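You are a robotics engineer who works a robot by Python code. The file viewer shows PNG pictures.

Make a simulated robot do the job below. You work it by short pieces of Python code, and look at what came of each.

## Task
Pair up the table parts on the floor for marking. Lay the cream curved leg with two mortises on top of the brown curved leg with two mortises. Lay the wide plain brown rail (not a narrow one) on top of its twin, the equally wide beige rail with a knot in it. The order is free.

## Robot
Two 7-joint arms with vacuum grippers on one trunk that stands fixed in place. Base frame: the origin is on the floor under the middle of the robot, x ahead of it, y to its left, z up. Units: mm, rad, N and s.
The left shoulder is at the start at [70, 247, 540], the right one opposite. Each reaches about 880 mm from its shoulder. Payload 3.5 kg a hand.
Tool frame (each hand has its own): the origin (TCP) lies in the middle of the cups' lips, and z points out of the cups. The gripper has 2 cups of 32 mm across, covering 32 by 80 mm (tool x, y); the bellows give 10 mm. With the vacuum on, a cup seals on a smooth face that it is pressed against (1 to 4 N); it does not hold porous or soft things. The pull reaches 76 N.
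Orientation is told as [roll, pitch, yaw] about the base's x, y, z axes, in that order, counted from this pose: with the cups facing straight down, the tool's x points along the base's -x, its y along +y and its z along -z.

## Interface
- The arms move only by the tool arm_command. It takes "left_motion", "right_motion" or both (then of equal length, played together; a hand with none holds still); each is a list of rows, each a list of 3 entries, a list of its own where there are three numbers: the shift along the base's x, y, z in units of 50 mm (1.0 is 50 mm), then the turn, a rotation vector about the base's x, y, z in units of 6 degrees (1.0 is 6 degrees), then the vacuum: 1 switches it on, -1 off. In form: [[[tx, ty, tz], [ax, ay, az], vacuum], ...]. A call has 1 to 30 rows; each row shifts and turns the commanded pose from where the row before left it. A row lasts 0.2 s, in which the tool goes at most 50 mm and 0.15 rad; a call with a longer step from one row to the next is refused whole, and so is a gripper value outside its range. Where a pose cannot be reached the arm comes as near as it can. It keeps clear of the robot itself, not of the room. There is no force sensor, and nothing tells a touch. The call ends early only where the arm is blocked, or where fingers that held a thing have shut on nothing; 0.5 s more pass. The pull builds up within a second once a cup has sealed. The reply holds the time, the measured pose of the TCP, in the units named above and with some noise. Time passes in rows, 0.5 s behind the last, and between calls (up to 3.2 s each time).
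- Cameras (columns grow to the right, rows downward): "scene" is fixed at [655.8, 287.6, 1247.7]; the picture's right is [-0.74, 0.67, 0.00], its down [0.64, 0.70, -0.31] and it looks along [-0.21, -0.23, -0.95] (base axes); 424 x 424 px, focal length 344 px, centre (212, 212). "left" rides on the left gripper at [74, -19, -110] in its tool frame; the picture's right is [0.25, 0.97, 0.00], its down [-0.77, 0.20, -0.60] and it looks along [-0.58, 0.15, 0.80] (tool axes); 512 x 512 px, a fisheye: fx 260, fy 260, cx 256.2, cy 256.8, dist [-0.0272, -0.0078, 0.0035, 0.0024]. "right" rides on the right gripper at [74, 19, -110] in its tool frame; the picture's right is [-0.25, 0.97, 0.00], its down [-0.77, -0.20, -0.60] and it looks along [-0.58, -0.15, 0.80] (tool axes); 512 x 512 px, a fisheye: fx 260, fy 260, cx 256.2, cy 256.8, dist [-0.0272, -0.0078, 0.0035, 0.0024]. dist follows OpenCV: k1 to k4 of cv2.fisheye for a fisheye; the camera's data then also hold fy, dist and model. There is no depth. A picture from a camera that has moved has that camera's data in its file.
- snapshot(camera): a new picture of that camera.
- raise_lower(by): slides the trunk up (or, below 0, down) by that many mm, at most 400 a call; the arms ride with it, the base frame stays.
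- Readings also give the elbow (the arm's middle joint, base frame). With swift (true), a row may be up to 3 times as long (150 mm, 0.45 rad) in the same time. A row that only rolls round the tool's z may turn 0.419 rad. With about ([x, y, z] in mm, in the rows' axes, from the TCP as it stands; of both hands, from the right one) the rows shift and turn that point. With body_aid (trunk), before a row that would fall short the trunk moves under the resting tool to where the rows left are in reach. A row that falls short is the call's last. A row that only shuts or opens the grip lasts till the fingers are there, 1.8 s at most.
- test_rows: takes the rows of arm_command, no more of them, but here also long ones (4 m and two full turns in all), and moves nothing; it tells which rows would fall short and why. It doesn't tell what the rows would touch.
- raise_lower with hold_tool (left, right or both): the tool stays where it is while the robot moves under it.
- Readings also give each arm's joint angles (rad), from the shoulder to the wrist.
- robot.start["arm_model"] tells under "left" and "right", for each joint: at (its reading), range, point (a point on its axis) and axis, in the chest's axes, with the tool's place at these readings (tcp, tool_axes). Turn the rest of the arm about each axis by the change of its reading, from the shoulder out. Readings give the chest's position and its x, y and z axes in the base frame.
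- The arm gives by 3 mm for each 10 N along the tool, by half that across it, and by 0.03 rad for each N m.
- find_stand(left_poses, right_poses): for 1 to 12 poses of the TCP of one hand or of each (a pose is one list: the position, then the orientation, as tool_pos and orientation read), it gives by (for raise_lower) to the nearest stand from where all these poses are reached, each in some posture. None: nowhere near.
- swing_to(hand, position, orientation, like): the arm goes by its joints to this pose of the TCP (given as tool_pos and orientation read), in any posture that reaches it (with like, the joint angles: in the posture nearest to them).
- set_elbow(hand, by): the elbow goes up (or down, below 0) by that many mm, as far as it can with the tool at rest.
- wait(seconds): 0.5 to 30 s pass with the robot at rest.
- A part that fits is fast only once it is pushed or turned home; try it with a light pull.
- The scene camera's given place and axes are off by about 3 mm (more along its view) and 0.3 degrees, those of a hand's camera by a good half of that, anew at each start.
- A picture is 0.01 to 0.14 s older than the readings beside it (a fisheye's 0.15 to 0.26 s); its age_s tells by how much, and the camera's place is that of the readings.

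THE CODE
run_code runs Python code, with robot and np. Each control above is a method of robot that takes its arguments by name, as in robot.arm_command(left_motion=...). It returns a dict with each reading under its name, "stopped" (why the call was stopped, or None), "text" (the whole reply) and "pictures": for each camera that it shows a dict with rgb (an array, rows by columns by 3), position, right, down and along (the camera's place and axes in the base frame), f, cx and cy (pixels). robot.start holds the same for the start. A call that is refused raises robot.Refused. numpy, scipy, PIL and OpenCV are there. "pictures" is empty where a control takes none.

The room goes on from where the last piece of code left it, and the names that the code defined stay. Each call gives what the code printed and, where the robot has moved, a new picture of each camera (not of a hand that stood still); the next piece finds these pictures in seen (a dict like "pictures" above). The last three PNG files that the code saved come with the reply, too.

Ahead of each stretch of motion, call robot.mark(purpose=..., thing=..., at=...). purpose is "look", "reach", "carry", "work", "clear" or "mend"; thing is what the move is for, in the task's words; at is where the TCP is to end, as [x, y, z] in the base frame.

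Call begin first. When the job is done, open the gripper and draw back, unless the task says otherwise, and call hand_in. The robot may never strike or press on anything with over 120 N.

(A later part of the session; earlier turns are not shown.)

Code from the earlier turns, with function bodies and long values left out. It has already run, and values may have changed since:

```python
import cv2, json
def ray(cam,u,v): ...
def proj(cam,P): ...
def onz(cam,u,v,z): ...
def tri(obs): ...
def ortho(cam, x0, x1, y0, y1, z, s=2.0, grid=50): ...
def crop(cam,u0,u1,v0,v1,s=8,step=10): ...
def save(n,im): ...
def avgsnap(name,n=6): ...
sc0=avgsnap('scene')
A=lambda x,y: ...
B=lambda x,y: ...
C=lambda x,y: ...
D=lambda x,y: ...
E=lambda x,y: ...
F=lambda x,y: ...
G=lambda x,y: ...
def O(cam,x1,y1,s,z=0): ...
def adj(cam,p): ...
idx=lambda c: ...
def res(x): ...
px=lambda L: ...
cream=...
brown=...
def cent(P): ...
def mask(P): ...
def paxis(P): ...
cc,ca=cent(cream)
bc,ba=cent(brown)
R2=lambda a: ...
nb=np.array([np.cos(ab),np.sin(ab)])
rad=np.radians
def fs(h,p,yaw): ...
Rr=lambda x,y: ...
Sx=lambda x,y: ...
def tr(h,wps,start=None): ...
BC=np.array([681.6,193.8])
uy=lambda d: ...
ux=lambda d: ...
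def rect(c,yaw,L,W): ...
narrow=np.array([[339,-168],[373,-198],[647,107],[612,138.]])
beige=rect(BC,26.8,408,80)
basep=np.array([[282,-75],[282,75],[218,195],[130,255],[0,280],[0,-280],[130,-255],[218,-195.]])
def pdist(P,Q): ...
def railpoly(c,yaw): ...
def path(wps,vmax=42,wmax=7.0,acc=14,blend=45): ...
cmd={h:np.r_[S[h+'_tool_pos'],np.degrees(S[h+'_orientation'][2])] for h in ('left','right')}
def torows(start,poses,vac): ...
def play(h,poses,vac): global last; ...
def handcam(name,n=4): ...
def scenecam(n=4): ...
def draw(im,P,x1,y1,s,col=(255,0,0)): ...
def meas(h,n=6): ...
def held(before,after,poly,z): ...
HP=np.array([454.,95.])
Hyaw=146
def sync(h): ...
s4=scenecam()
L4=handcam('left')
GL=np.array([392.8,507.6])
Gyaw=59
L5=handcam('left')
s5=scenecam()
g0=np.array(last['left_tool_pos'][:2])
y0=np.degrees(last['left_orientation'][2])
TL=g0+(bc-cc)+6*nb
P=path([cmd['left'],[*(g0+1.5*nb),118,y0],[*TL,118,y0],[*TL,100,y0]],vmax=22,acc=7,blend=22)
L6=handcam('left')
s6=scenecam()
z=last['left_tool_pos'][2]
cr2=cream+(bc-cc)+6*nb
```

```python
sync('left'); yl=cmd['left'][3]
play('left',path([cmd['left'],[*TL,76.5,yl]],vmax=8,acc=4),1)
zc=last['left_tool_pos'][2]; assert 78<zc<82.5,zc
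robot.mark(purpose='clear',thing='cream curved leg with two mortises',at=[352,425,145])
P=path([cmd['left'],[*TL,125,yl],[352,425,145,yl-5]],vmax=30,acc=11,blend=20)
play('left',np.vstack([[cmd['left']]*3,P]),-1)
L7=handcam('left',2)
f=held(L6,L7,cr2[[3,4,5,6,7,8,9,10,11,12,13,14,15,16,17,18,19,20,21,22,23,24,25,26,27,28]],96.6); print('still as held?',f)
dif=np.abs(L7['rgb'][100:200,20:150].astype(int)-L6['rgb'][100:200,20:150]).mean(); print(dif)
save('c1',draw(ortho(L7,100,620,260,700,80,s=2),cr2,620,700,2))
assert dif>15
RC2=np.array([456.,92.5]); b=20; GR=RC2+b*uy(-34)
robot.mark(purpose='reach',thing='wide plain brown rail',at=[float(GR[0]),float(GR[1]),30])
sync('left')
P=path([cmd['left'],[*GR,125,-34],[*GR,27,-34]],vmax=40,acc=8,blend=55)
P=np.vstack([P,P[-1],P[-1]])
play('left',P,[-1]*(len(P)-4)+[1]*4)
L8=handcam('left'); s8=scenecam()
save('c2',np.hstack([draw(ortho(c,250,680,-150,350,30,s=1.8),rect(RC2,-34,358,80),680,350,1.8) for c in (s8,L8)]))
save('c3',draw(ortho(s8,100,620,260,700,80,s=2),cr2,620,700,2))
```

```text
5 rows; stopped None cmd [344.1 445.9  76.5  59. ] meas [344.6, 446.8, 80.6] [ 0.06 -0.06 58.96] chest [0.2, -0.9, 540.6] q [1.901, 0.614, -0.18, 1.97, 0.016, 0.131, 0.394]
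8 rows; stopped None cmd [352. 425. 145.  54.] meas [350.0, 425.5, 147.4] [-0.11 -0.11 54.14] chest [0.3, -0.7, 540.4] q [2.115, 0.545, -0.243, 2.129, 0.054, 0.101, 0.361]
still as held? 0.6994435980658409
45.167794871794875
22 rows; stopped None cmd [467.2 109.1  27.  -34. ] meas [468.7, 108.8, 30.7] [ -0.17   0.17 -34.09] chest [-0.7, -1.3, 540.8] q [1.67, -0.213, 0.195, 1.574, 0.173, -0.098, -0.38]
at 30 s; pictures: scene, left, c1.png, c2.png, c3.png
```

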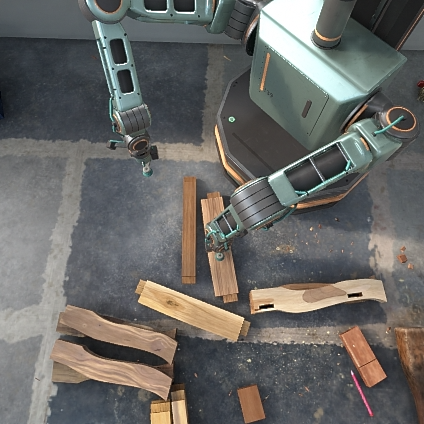

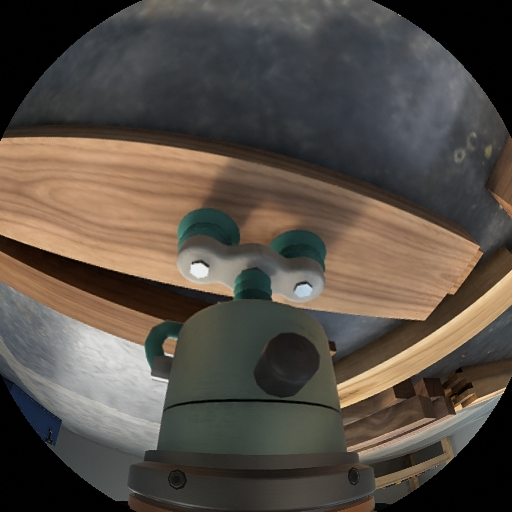

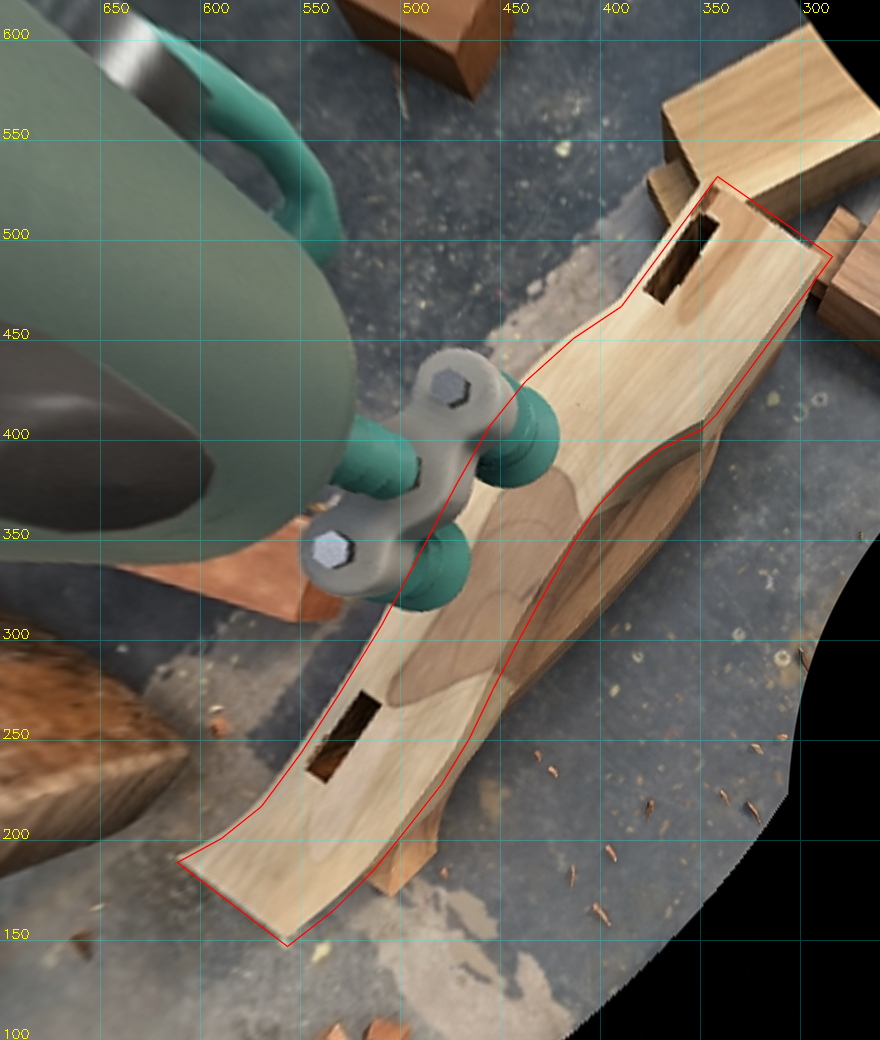

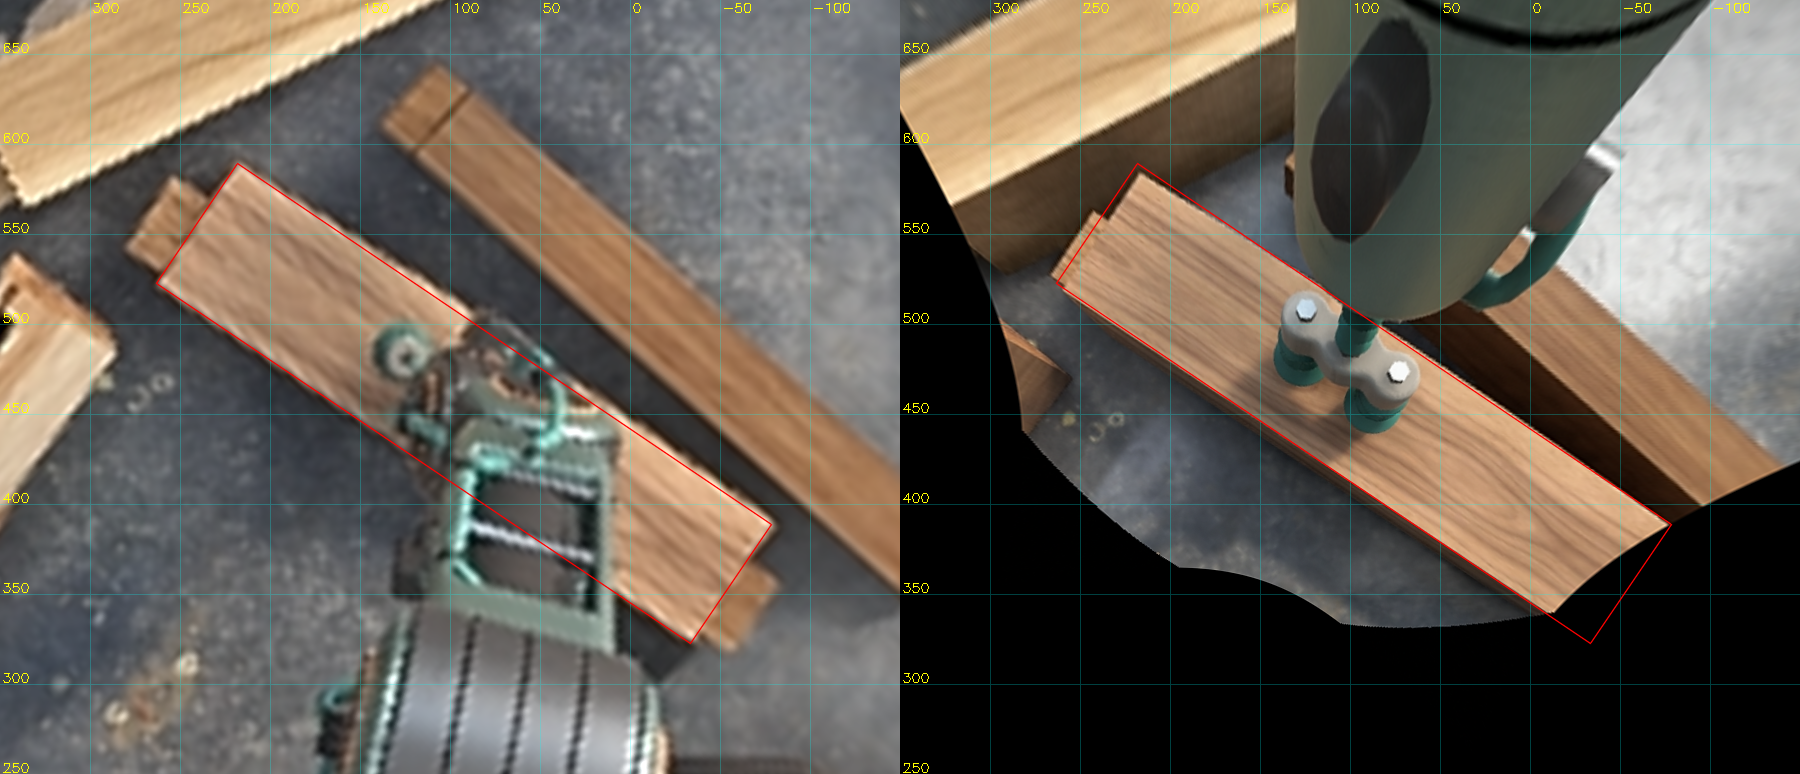

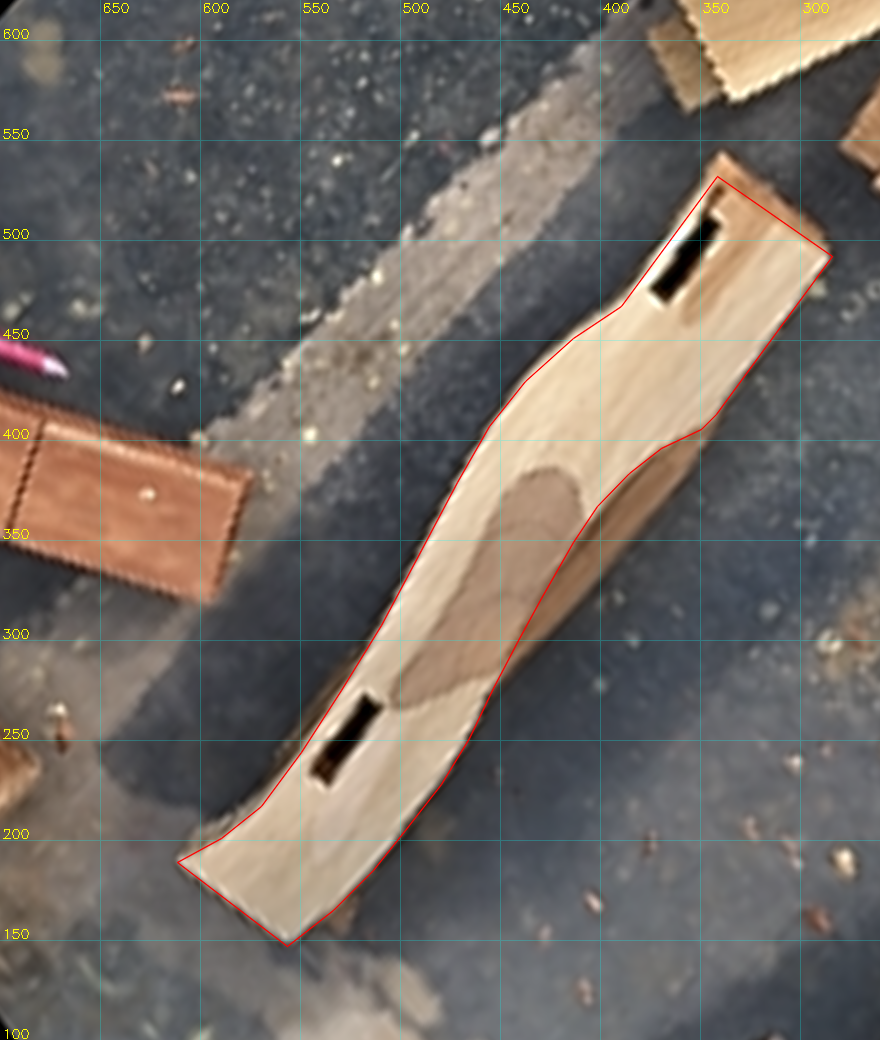

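```python
from scipy.ndimage import map_coordinates
def fitrail(cam,c,yaw,z):
    im=cam['rgb'][...,0].astype(float); c=np.array(c,float)
    def edge(p,d):
        t=np.arange(-8,8.01,.25); Q=np.c_[p+t[:,None]*d,np.full(len(t),z)]; uv=proj(cam,Q)-.5
        v=map_coordinates(im,[uv[:,1],uv[:,0]],order=3); return t[np.argmin(np.gradient(v))]
    ls=np.arange(-160,161,8.); u,n=uy(yaw),ux(yaw)
    e1=np.array([40+edge(c+l*u+40*n,n) for l in ls]); e2=np.array([-40-edge(c+l*u-40*n,-n) for l in ls])
    k=np.polyfit(ls,(e1+e2)/2,1)
    a=np.median([179+edge(c+179*u+w*n,u) for w in range(15,36,3)]); b_=np.median([-179-edge(c-179*u+w*n,-u) for w in range(15,36,3)])
    return (c+k[1]*n+(a+b_)/2*u).round(1),round(yaw-np.degrees(k[0]),2),round(np.median(e1-e2),1),round(a-b_,1)
fb=fitrail(s4,BC,26.8,30); fr=fitrail(s4,RC2,-34,30); print(fb,fr,fitrail(s8,BC,26.8,30))
assert np.linalg.norm(fb[0]-BC)<4 and np.linalg.norm(fr[0]-RC2)<4 and abs(fb[1]-fr[1]-60.8)<1.5
g0=np.array(last['left_tool_pos'][:2]); y0=np.degrees(last['left_orientation'][2]); dy=fb[1]-fr[1]
TR=fb[0]+R2(rad(dy))@(g0-fr[0]); Ty=y0+dy; print(TR,Ty)
cmd['left']=np.r_[g0,29,y0]
robot.mark(purpose='carry',thing='wide plain brown rail',at=[float(TR[0]),float(TR[1]),60])
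P=path([cmd['left'],[*g0,145,y0],[*TR,145,Ty],[*TR,88,Ty]],vmax=34,acc=9,blend=45)
for p in P:
    Q=railpoly(p[:2]-20*uy(p[3]),p[3]+180); print(p.round(0),[round(pdist(Q,o)) for o in (cr2,basep,narrow,beige)])
play('left',P,1)
L9=handcam('left'); s9=scenecam(); z=last['left_tool_pos'][2]
print(fitrail(s9,fb[0],fb[1],z))
save('c1',np.vstack([draw(ortho(c,520,840,-50,450,z,s=2.2),rect(fb[0],fb[1],358,80),840,450,2.2) for c in (s9,L9)]))
```

```text
(array([682.6, 194.7]), np.float64(26.78), np.float64(83.2), np.float64(359.2)) (array([457.2,  90.9]), np.float64(-33.76), np.float64(84.0), np.float64(359.2)) (array([682.7, 194.8]), np.float64(26.69), np.float64(83.5), np.float64(359.2))
[672.67036514 213.51654462] 26.449011189716018
[469. 109.  35. -34.] [39, 29, 21, 23]
[469. 109.  49. -34.] [39, 29, 21, 23]
[469. 109.  72. -34.] [39, 29, 21, 23]
[469. 109. 103. -34.] [39, 29, 21, 23]
[476. 113. 133. -32.] [36, 43, 11, 18]
[498. 124. 145. -25.] [28, 84, -18, 5]
[520. 135. 145. -19.] [20, 128, -27, -11]
[542. 146. 145. -12.] [13, 174, -37, -25]
[564. 158. 145.  -6.] [11, 220, -38, -38]
[586. 169. 145.   1.] [12, 265, -40, -37]
[608. 180. 145.   7.] [15, 297, -39, -34]
[630. 192. 145.  14.] [20, 326, -36, -39]
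[652. 203. 144.  20.] [25, 352, -2, -39]
[671. 213. 128.  26.] [29, 370, 28, -26]
[673. 214. 107.  26.] [30, 371, 30, -27]
[673. 214.  93.  26.] [30, 371, 30, -27]
[673. 214.  88.  26.] [30, 371, 30, -27]
17 rows; stopped None cmd [672.7 213.5  88.   26.4] meas [673.7, 213.9, 85.0] [ 0.11  0.23 26.47] chest [0.8, 0.4, 540.2] q [1.529, 0.0, 0.239, 0.777, 0.325, -0.728, 0.232]
(array([681.6, 192.5]), np.float64(26.85), np.float64(83.0), np.float64(358.5))
at 35 s; pictures: scene, left, c1.png
```

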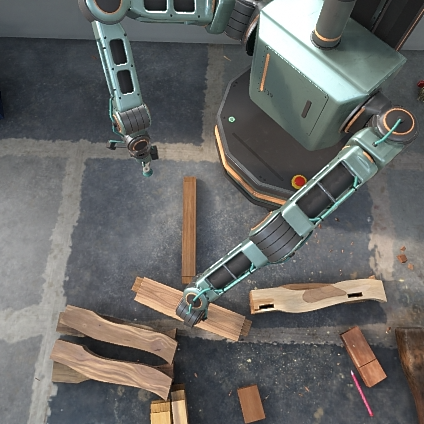

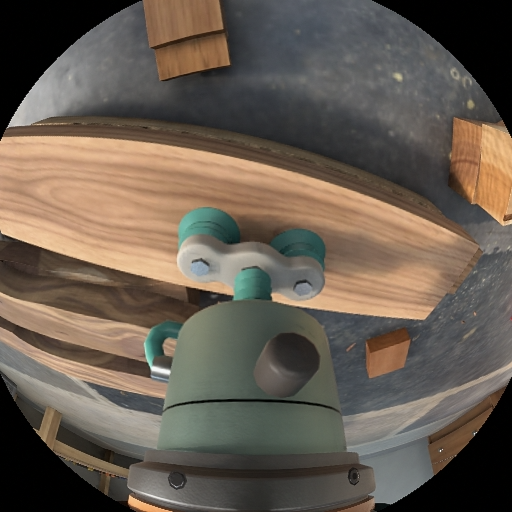

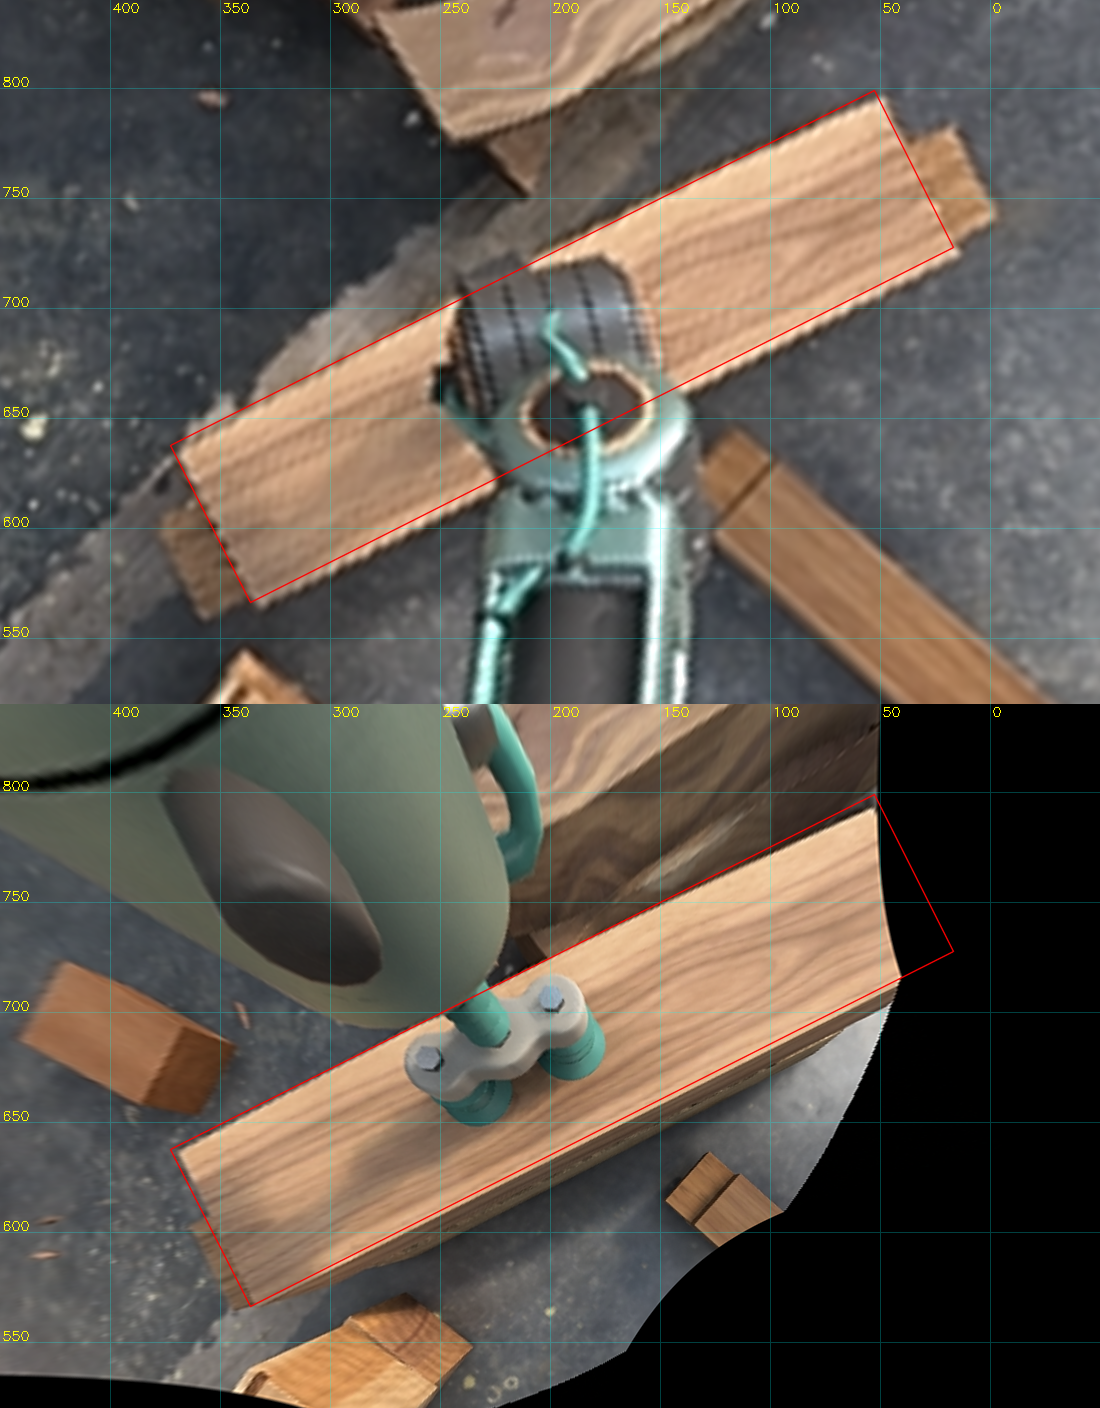

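```python
sync('left'); c=cmd['left'].copy()
play('left',path([c,[c[0]+.6,c[1]+2,57.5,c[3]]],vmax=10,acc=4),1)
zc=last['left_tool_pos'][2]; assert 58<zc<63,zc
robot.mark(purpose='clear',thing='wide plain brown rail',at=[470,320,240])
c=cmd['left'].copy()
P=path([c,[c[0],c[1],135,c[3]],[470,320,240,c[3]]],vmax=40,acc=11,blend=45)
play('left',np.vstack([[c]*3,P]),-1)
L10=handcam('left'); s10=scenecam(6); R10=handcam('right')
print(fitrail(s10,fb[0],fb[1],60),fb)
save('c1',np.hstack([cv2.resize(c_['rgb'],None,fx=2.2,fy=2.2,interpolation=cv2.INTER_CUBIC) for c_ in (sc0,s10)]))
save('c2',cv2.resize(L10['rgb'],None,fx=2.4,fy=2.4,interpolation=cv2.INTER_CUBIC))
save('c3',crop(R10,0,190,150,430,s=4))
```

```text
5 rows; stopped None cmd [674.3 215.9  57.5  26.5] meas [673.9, 215.0, 60.2] [-0.23  0.17 26.41] chest [0.4, 0.2, 540.4] q [1.443, -0.009, 0.225, 0.667, 0.302, -0.749, 0.232]
15 rows; stopped None cmd [470.  320.  240.   26.5] meas [470.3, 318.4, 240.8] [ 0.17  0.11 26.36] chest [-0.1, -0.7, 539.3] q [2.272, 0.393, 0.15, 2.009, 0.379, -0.239, 0.161]
(array([682.2, 193.1]), np.float64(26.71), np.float64(83.5), np.float64(358.5)) (array([682.6, 194.7]), np.float64(26.78), np.float64(83.2), np.float64(359.2))
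at 40 s; pictures: scene, left, c1.png, c2.png, c3.png
```

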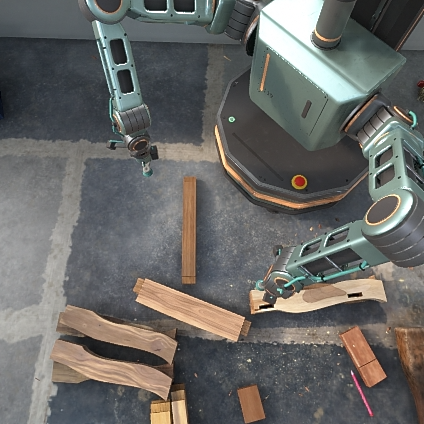

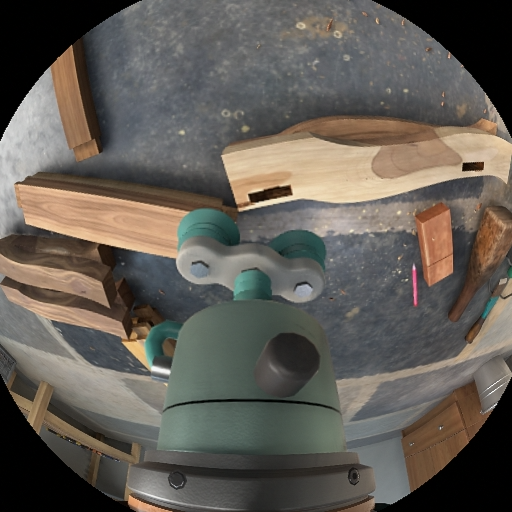

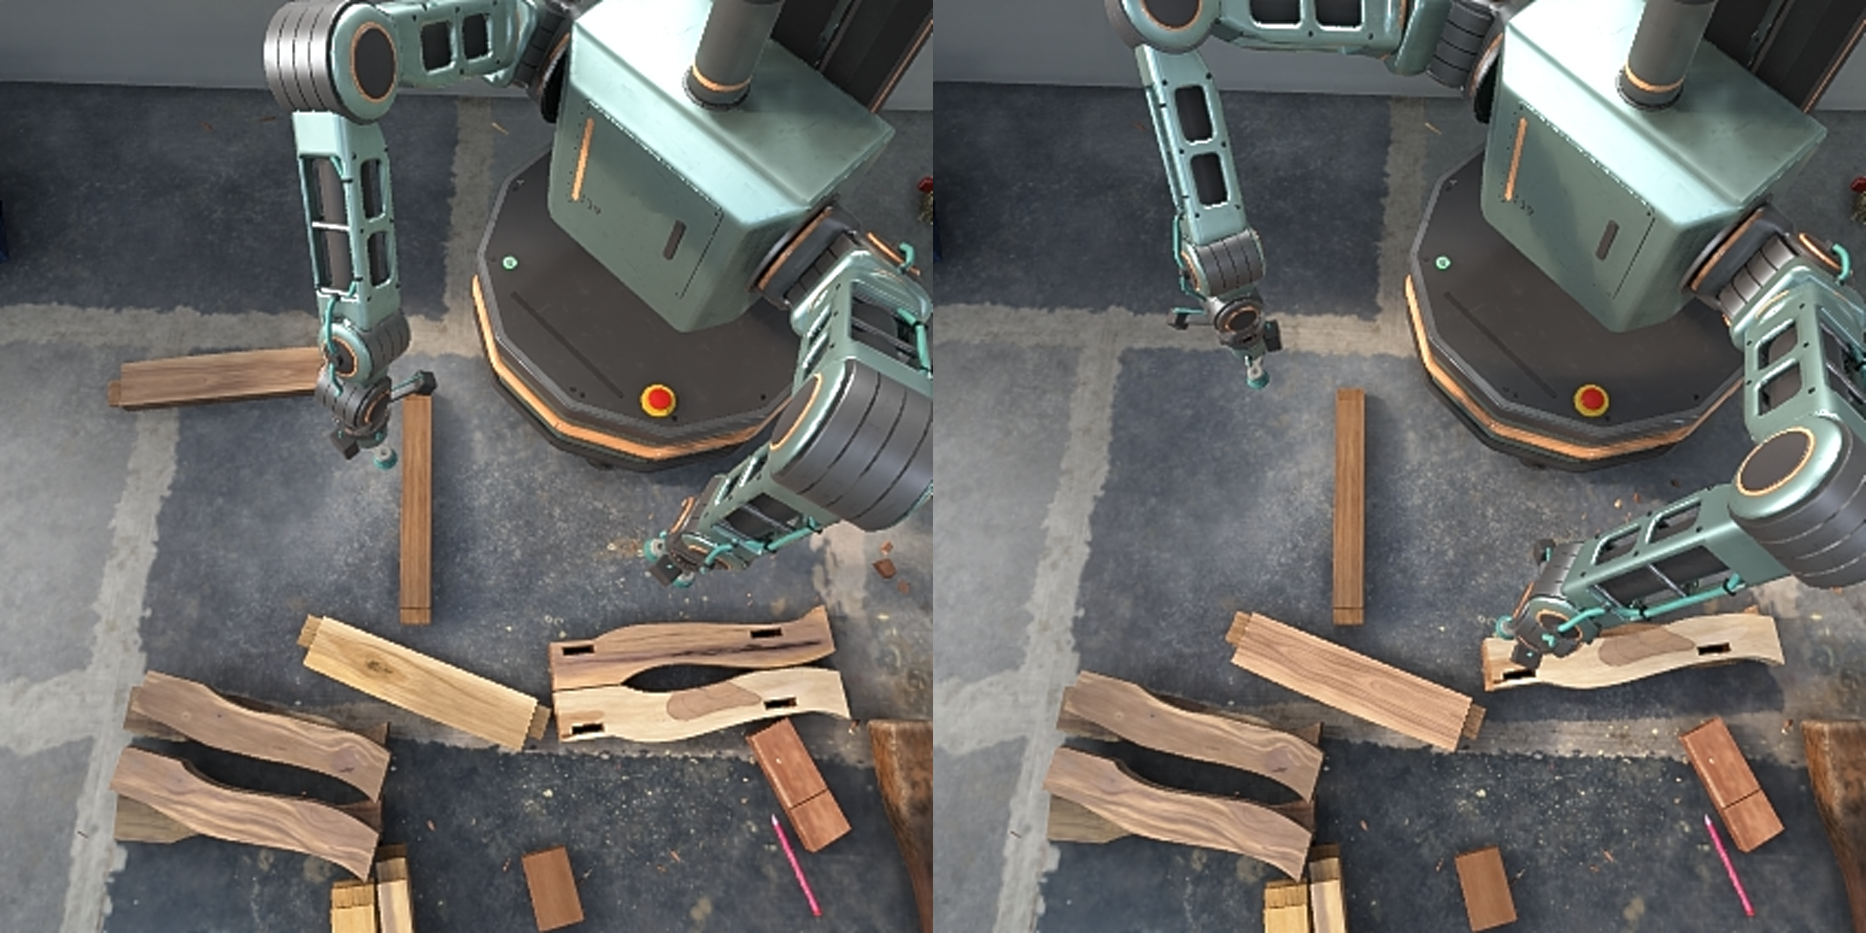

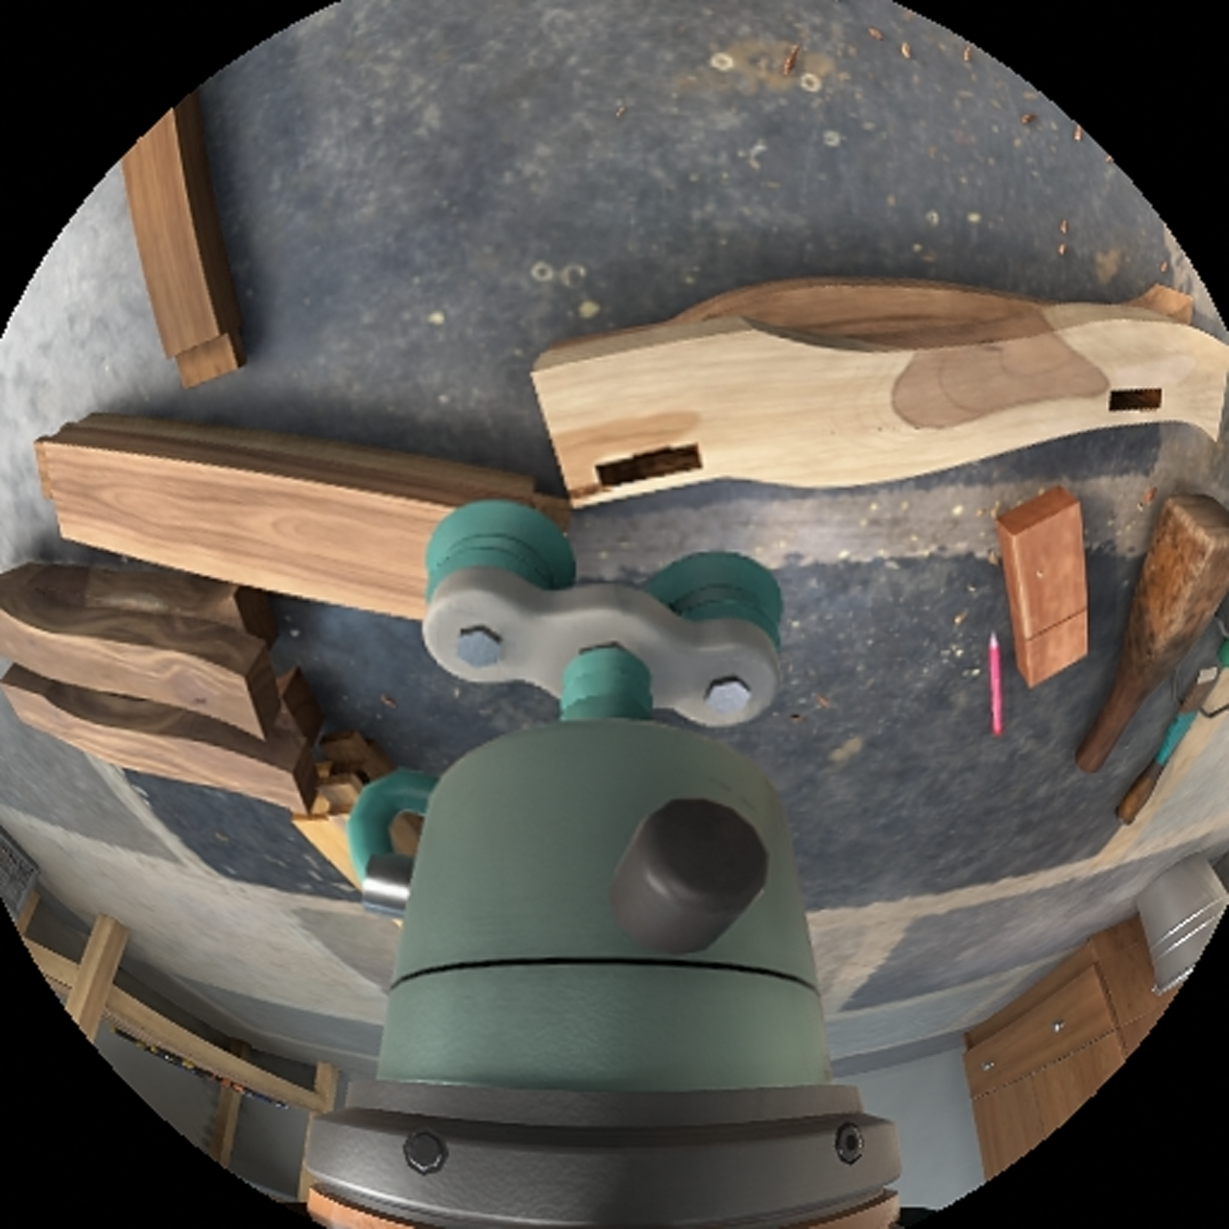

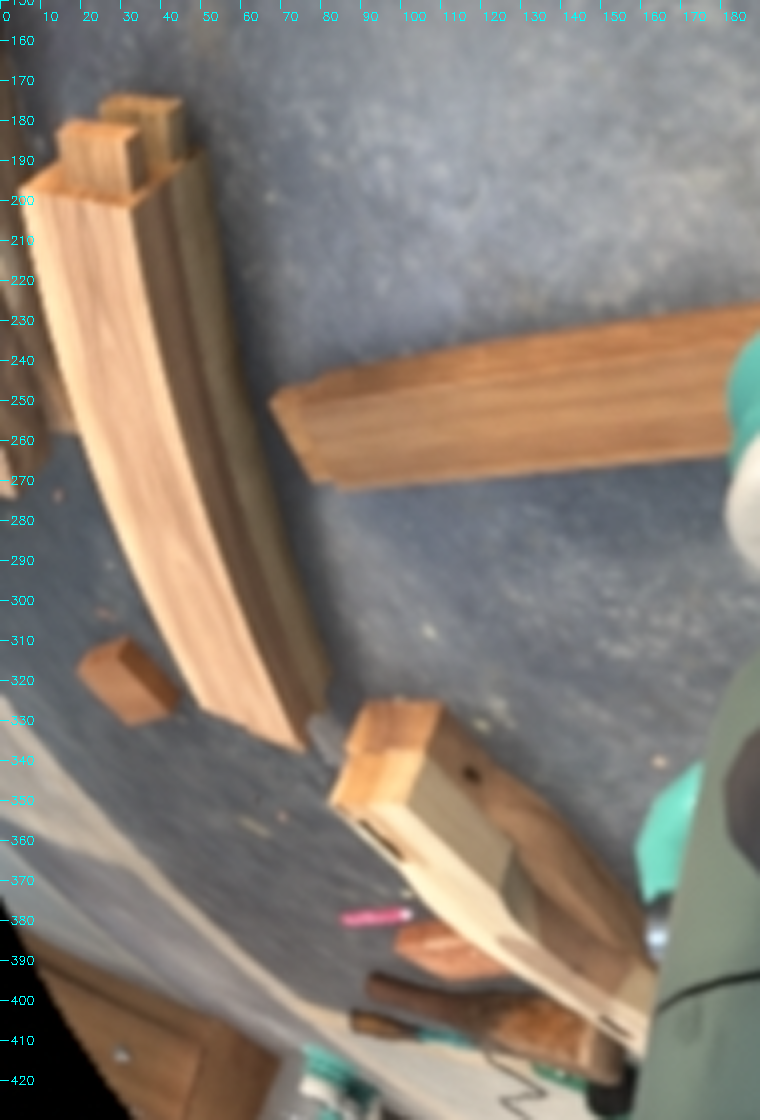

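Request:
hand_in()

```text
Handed in.
```

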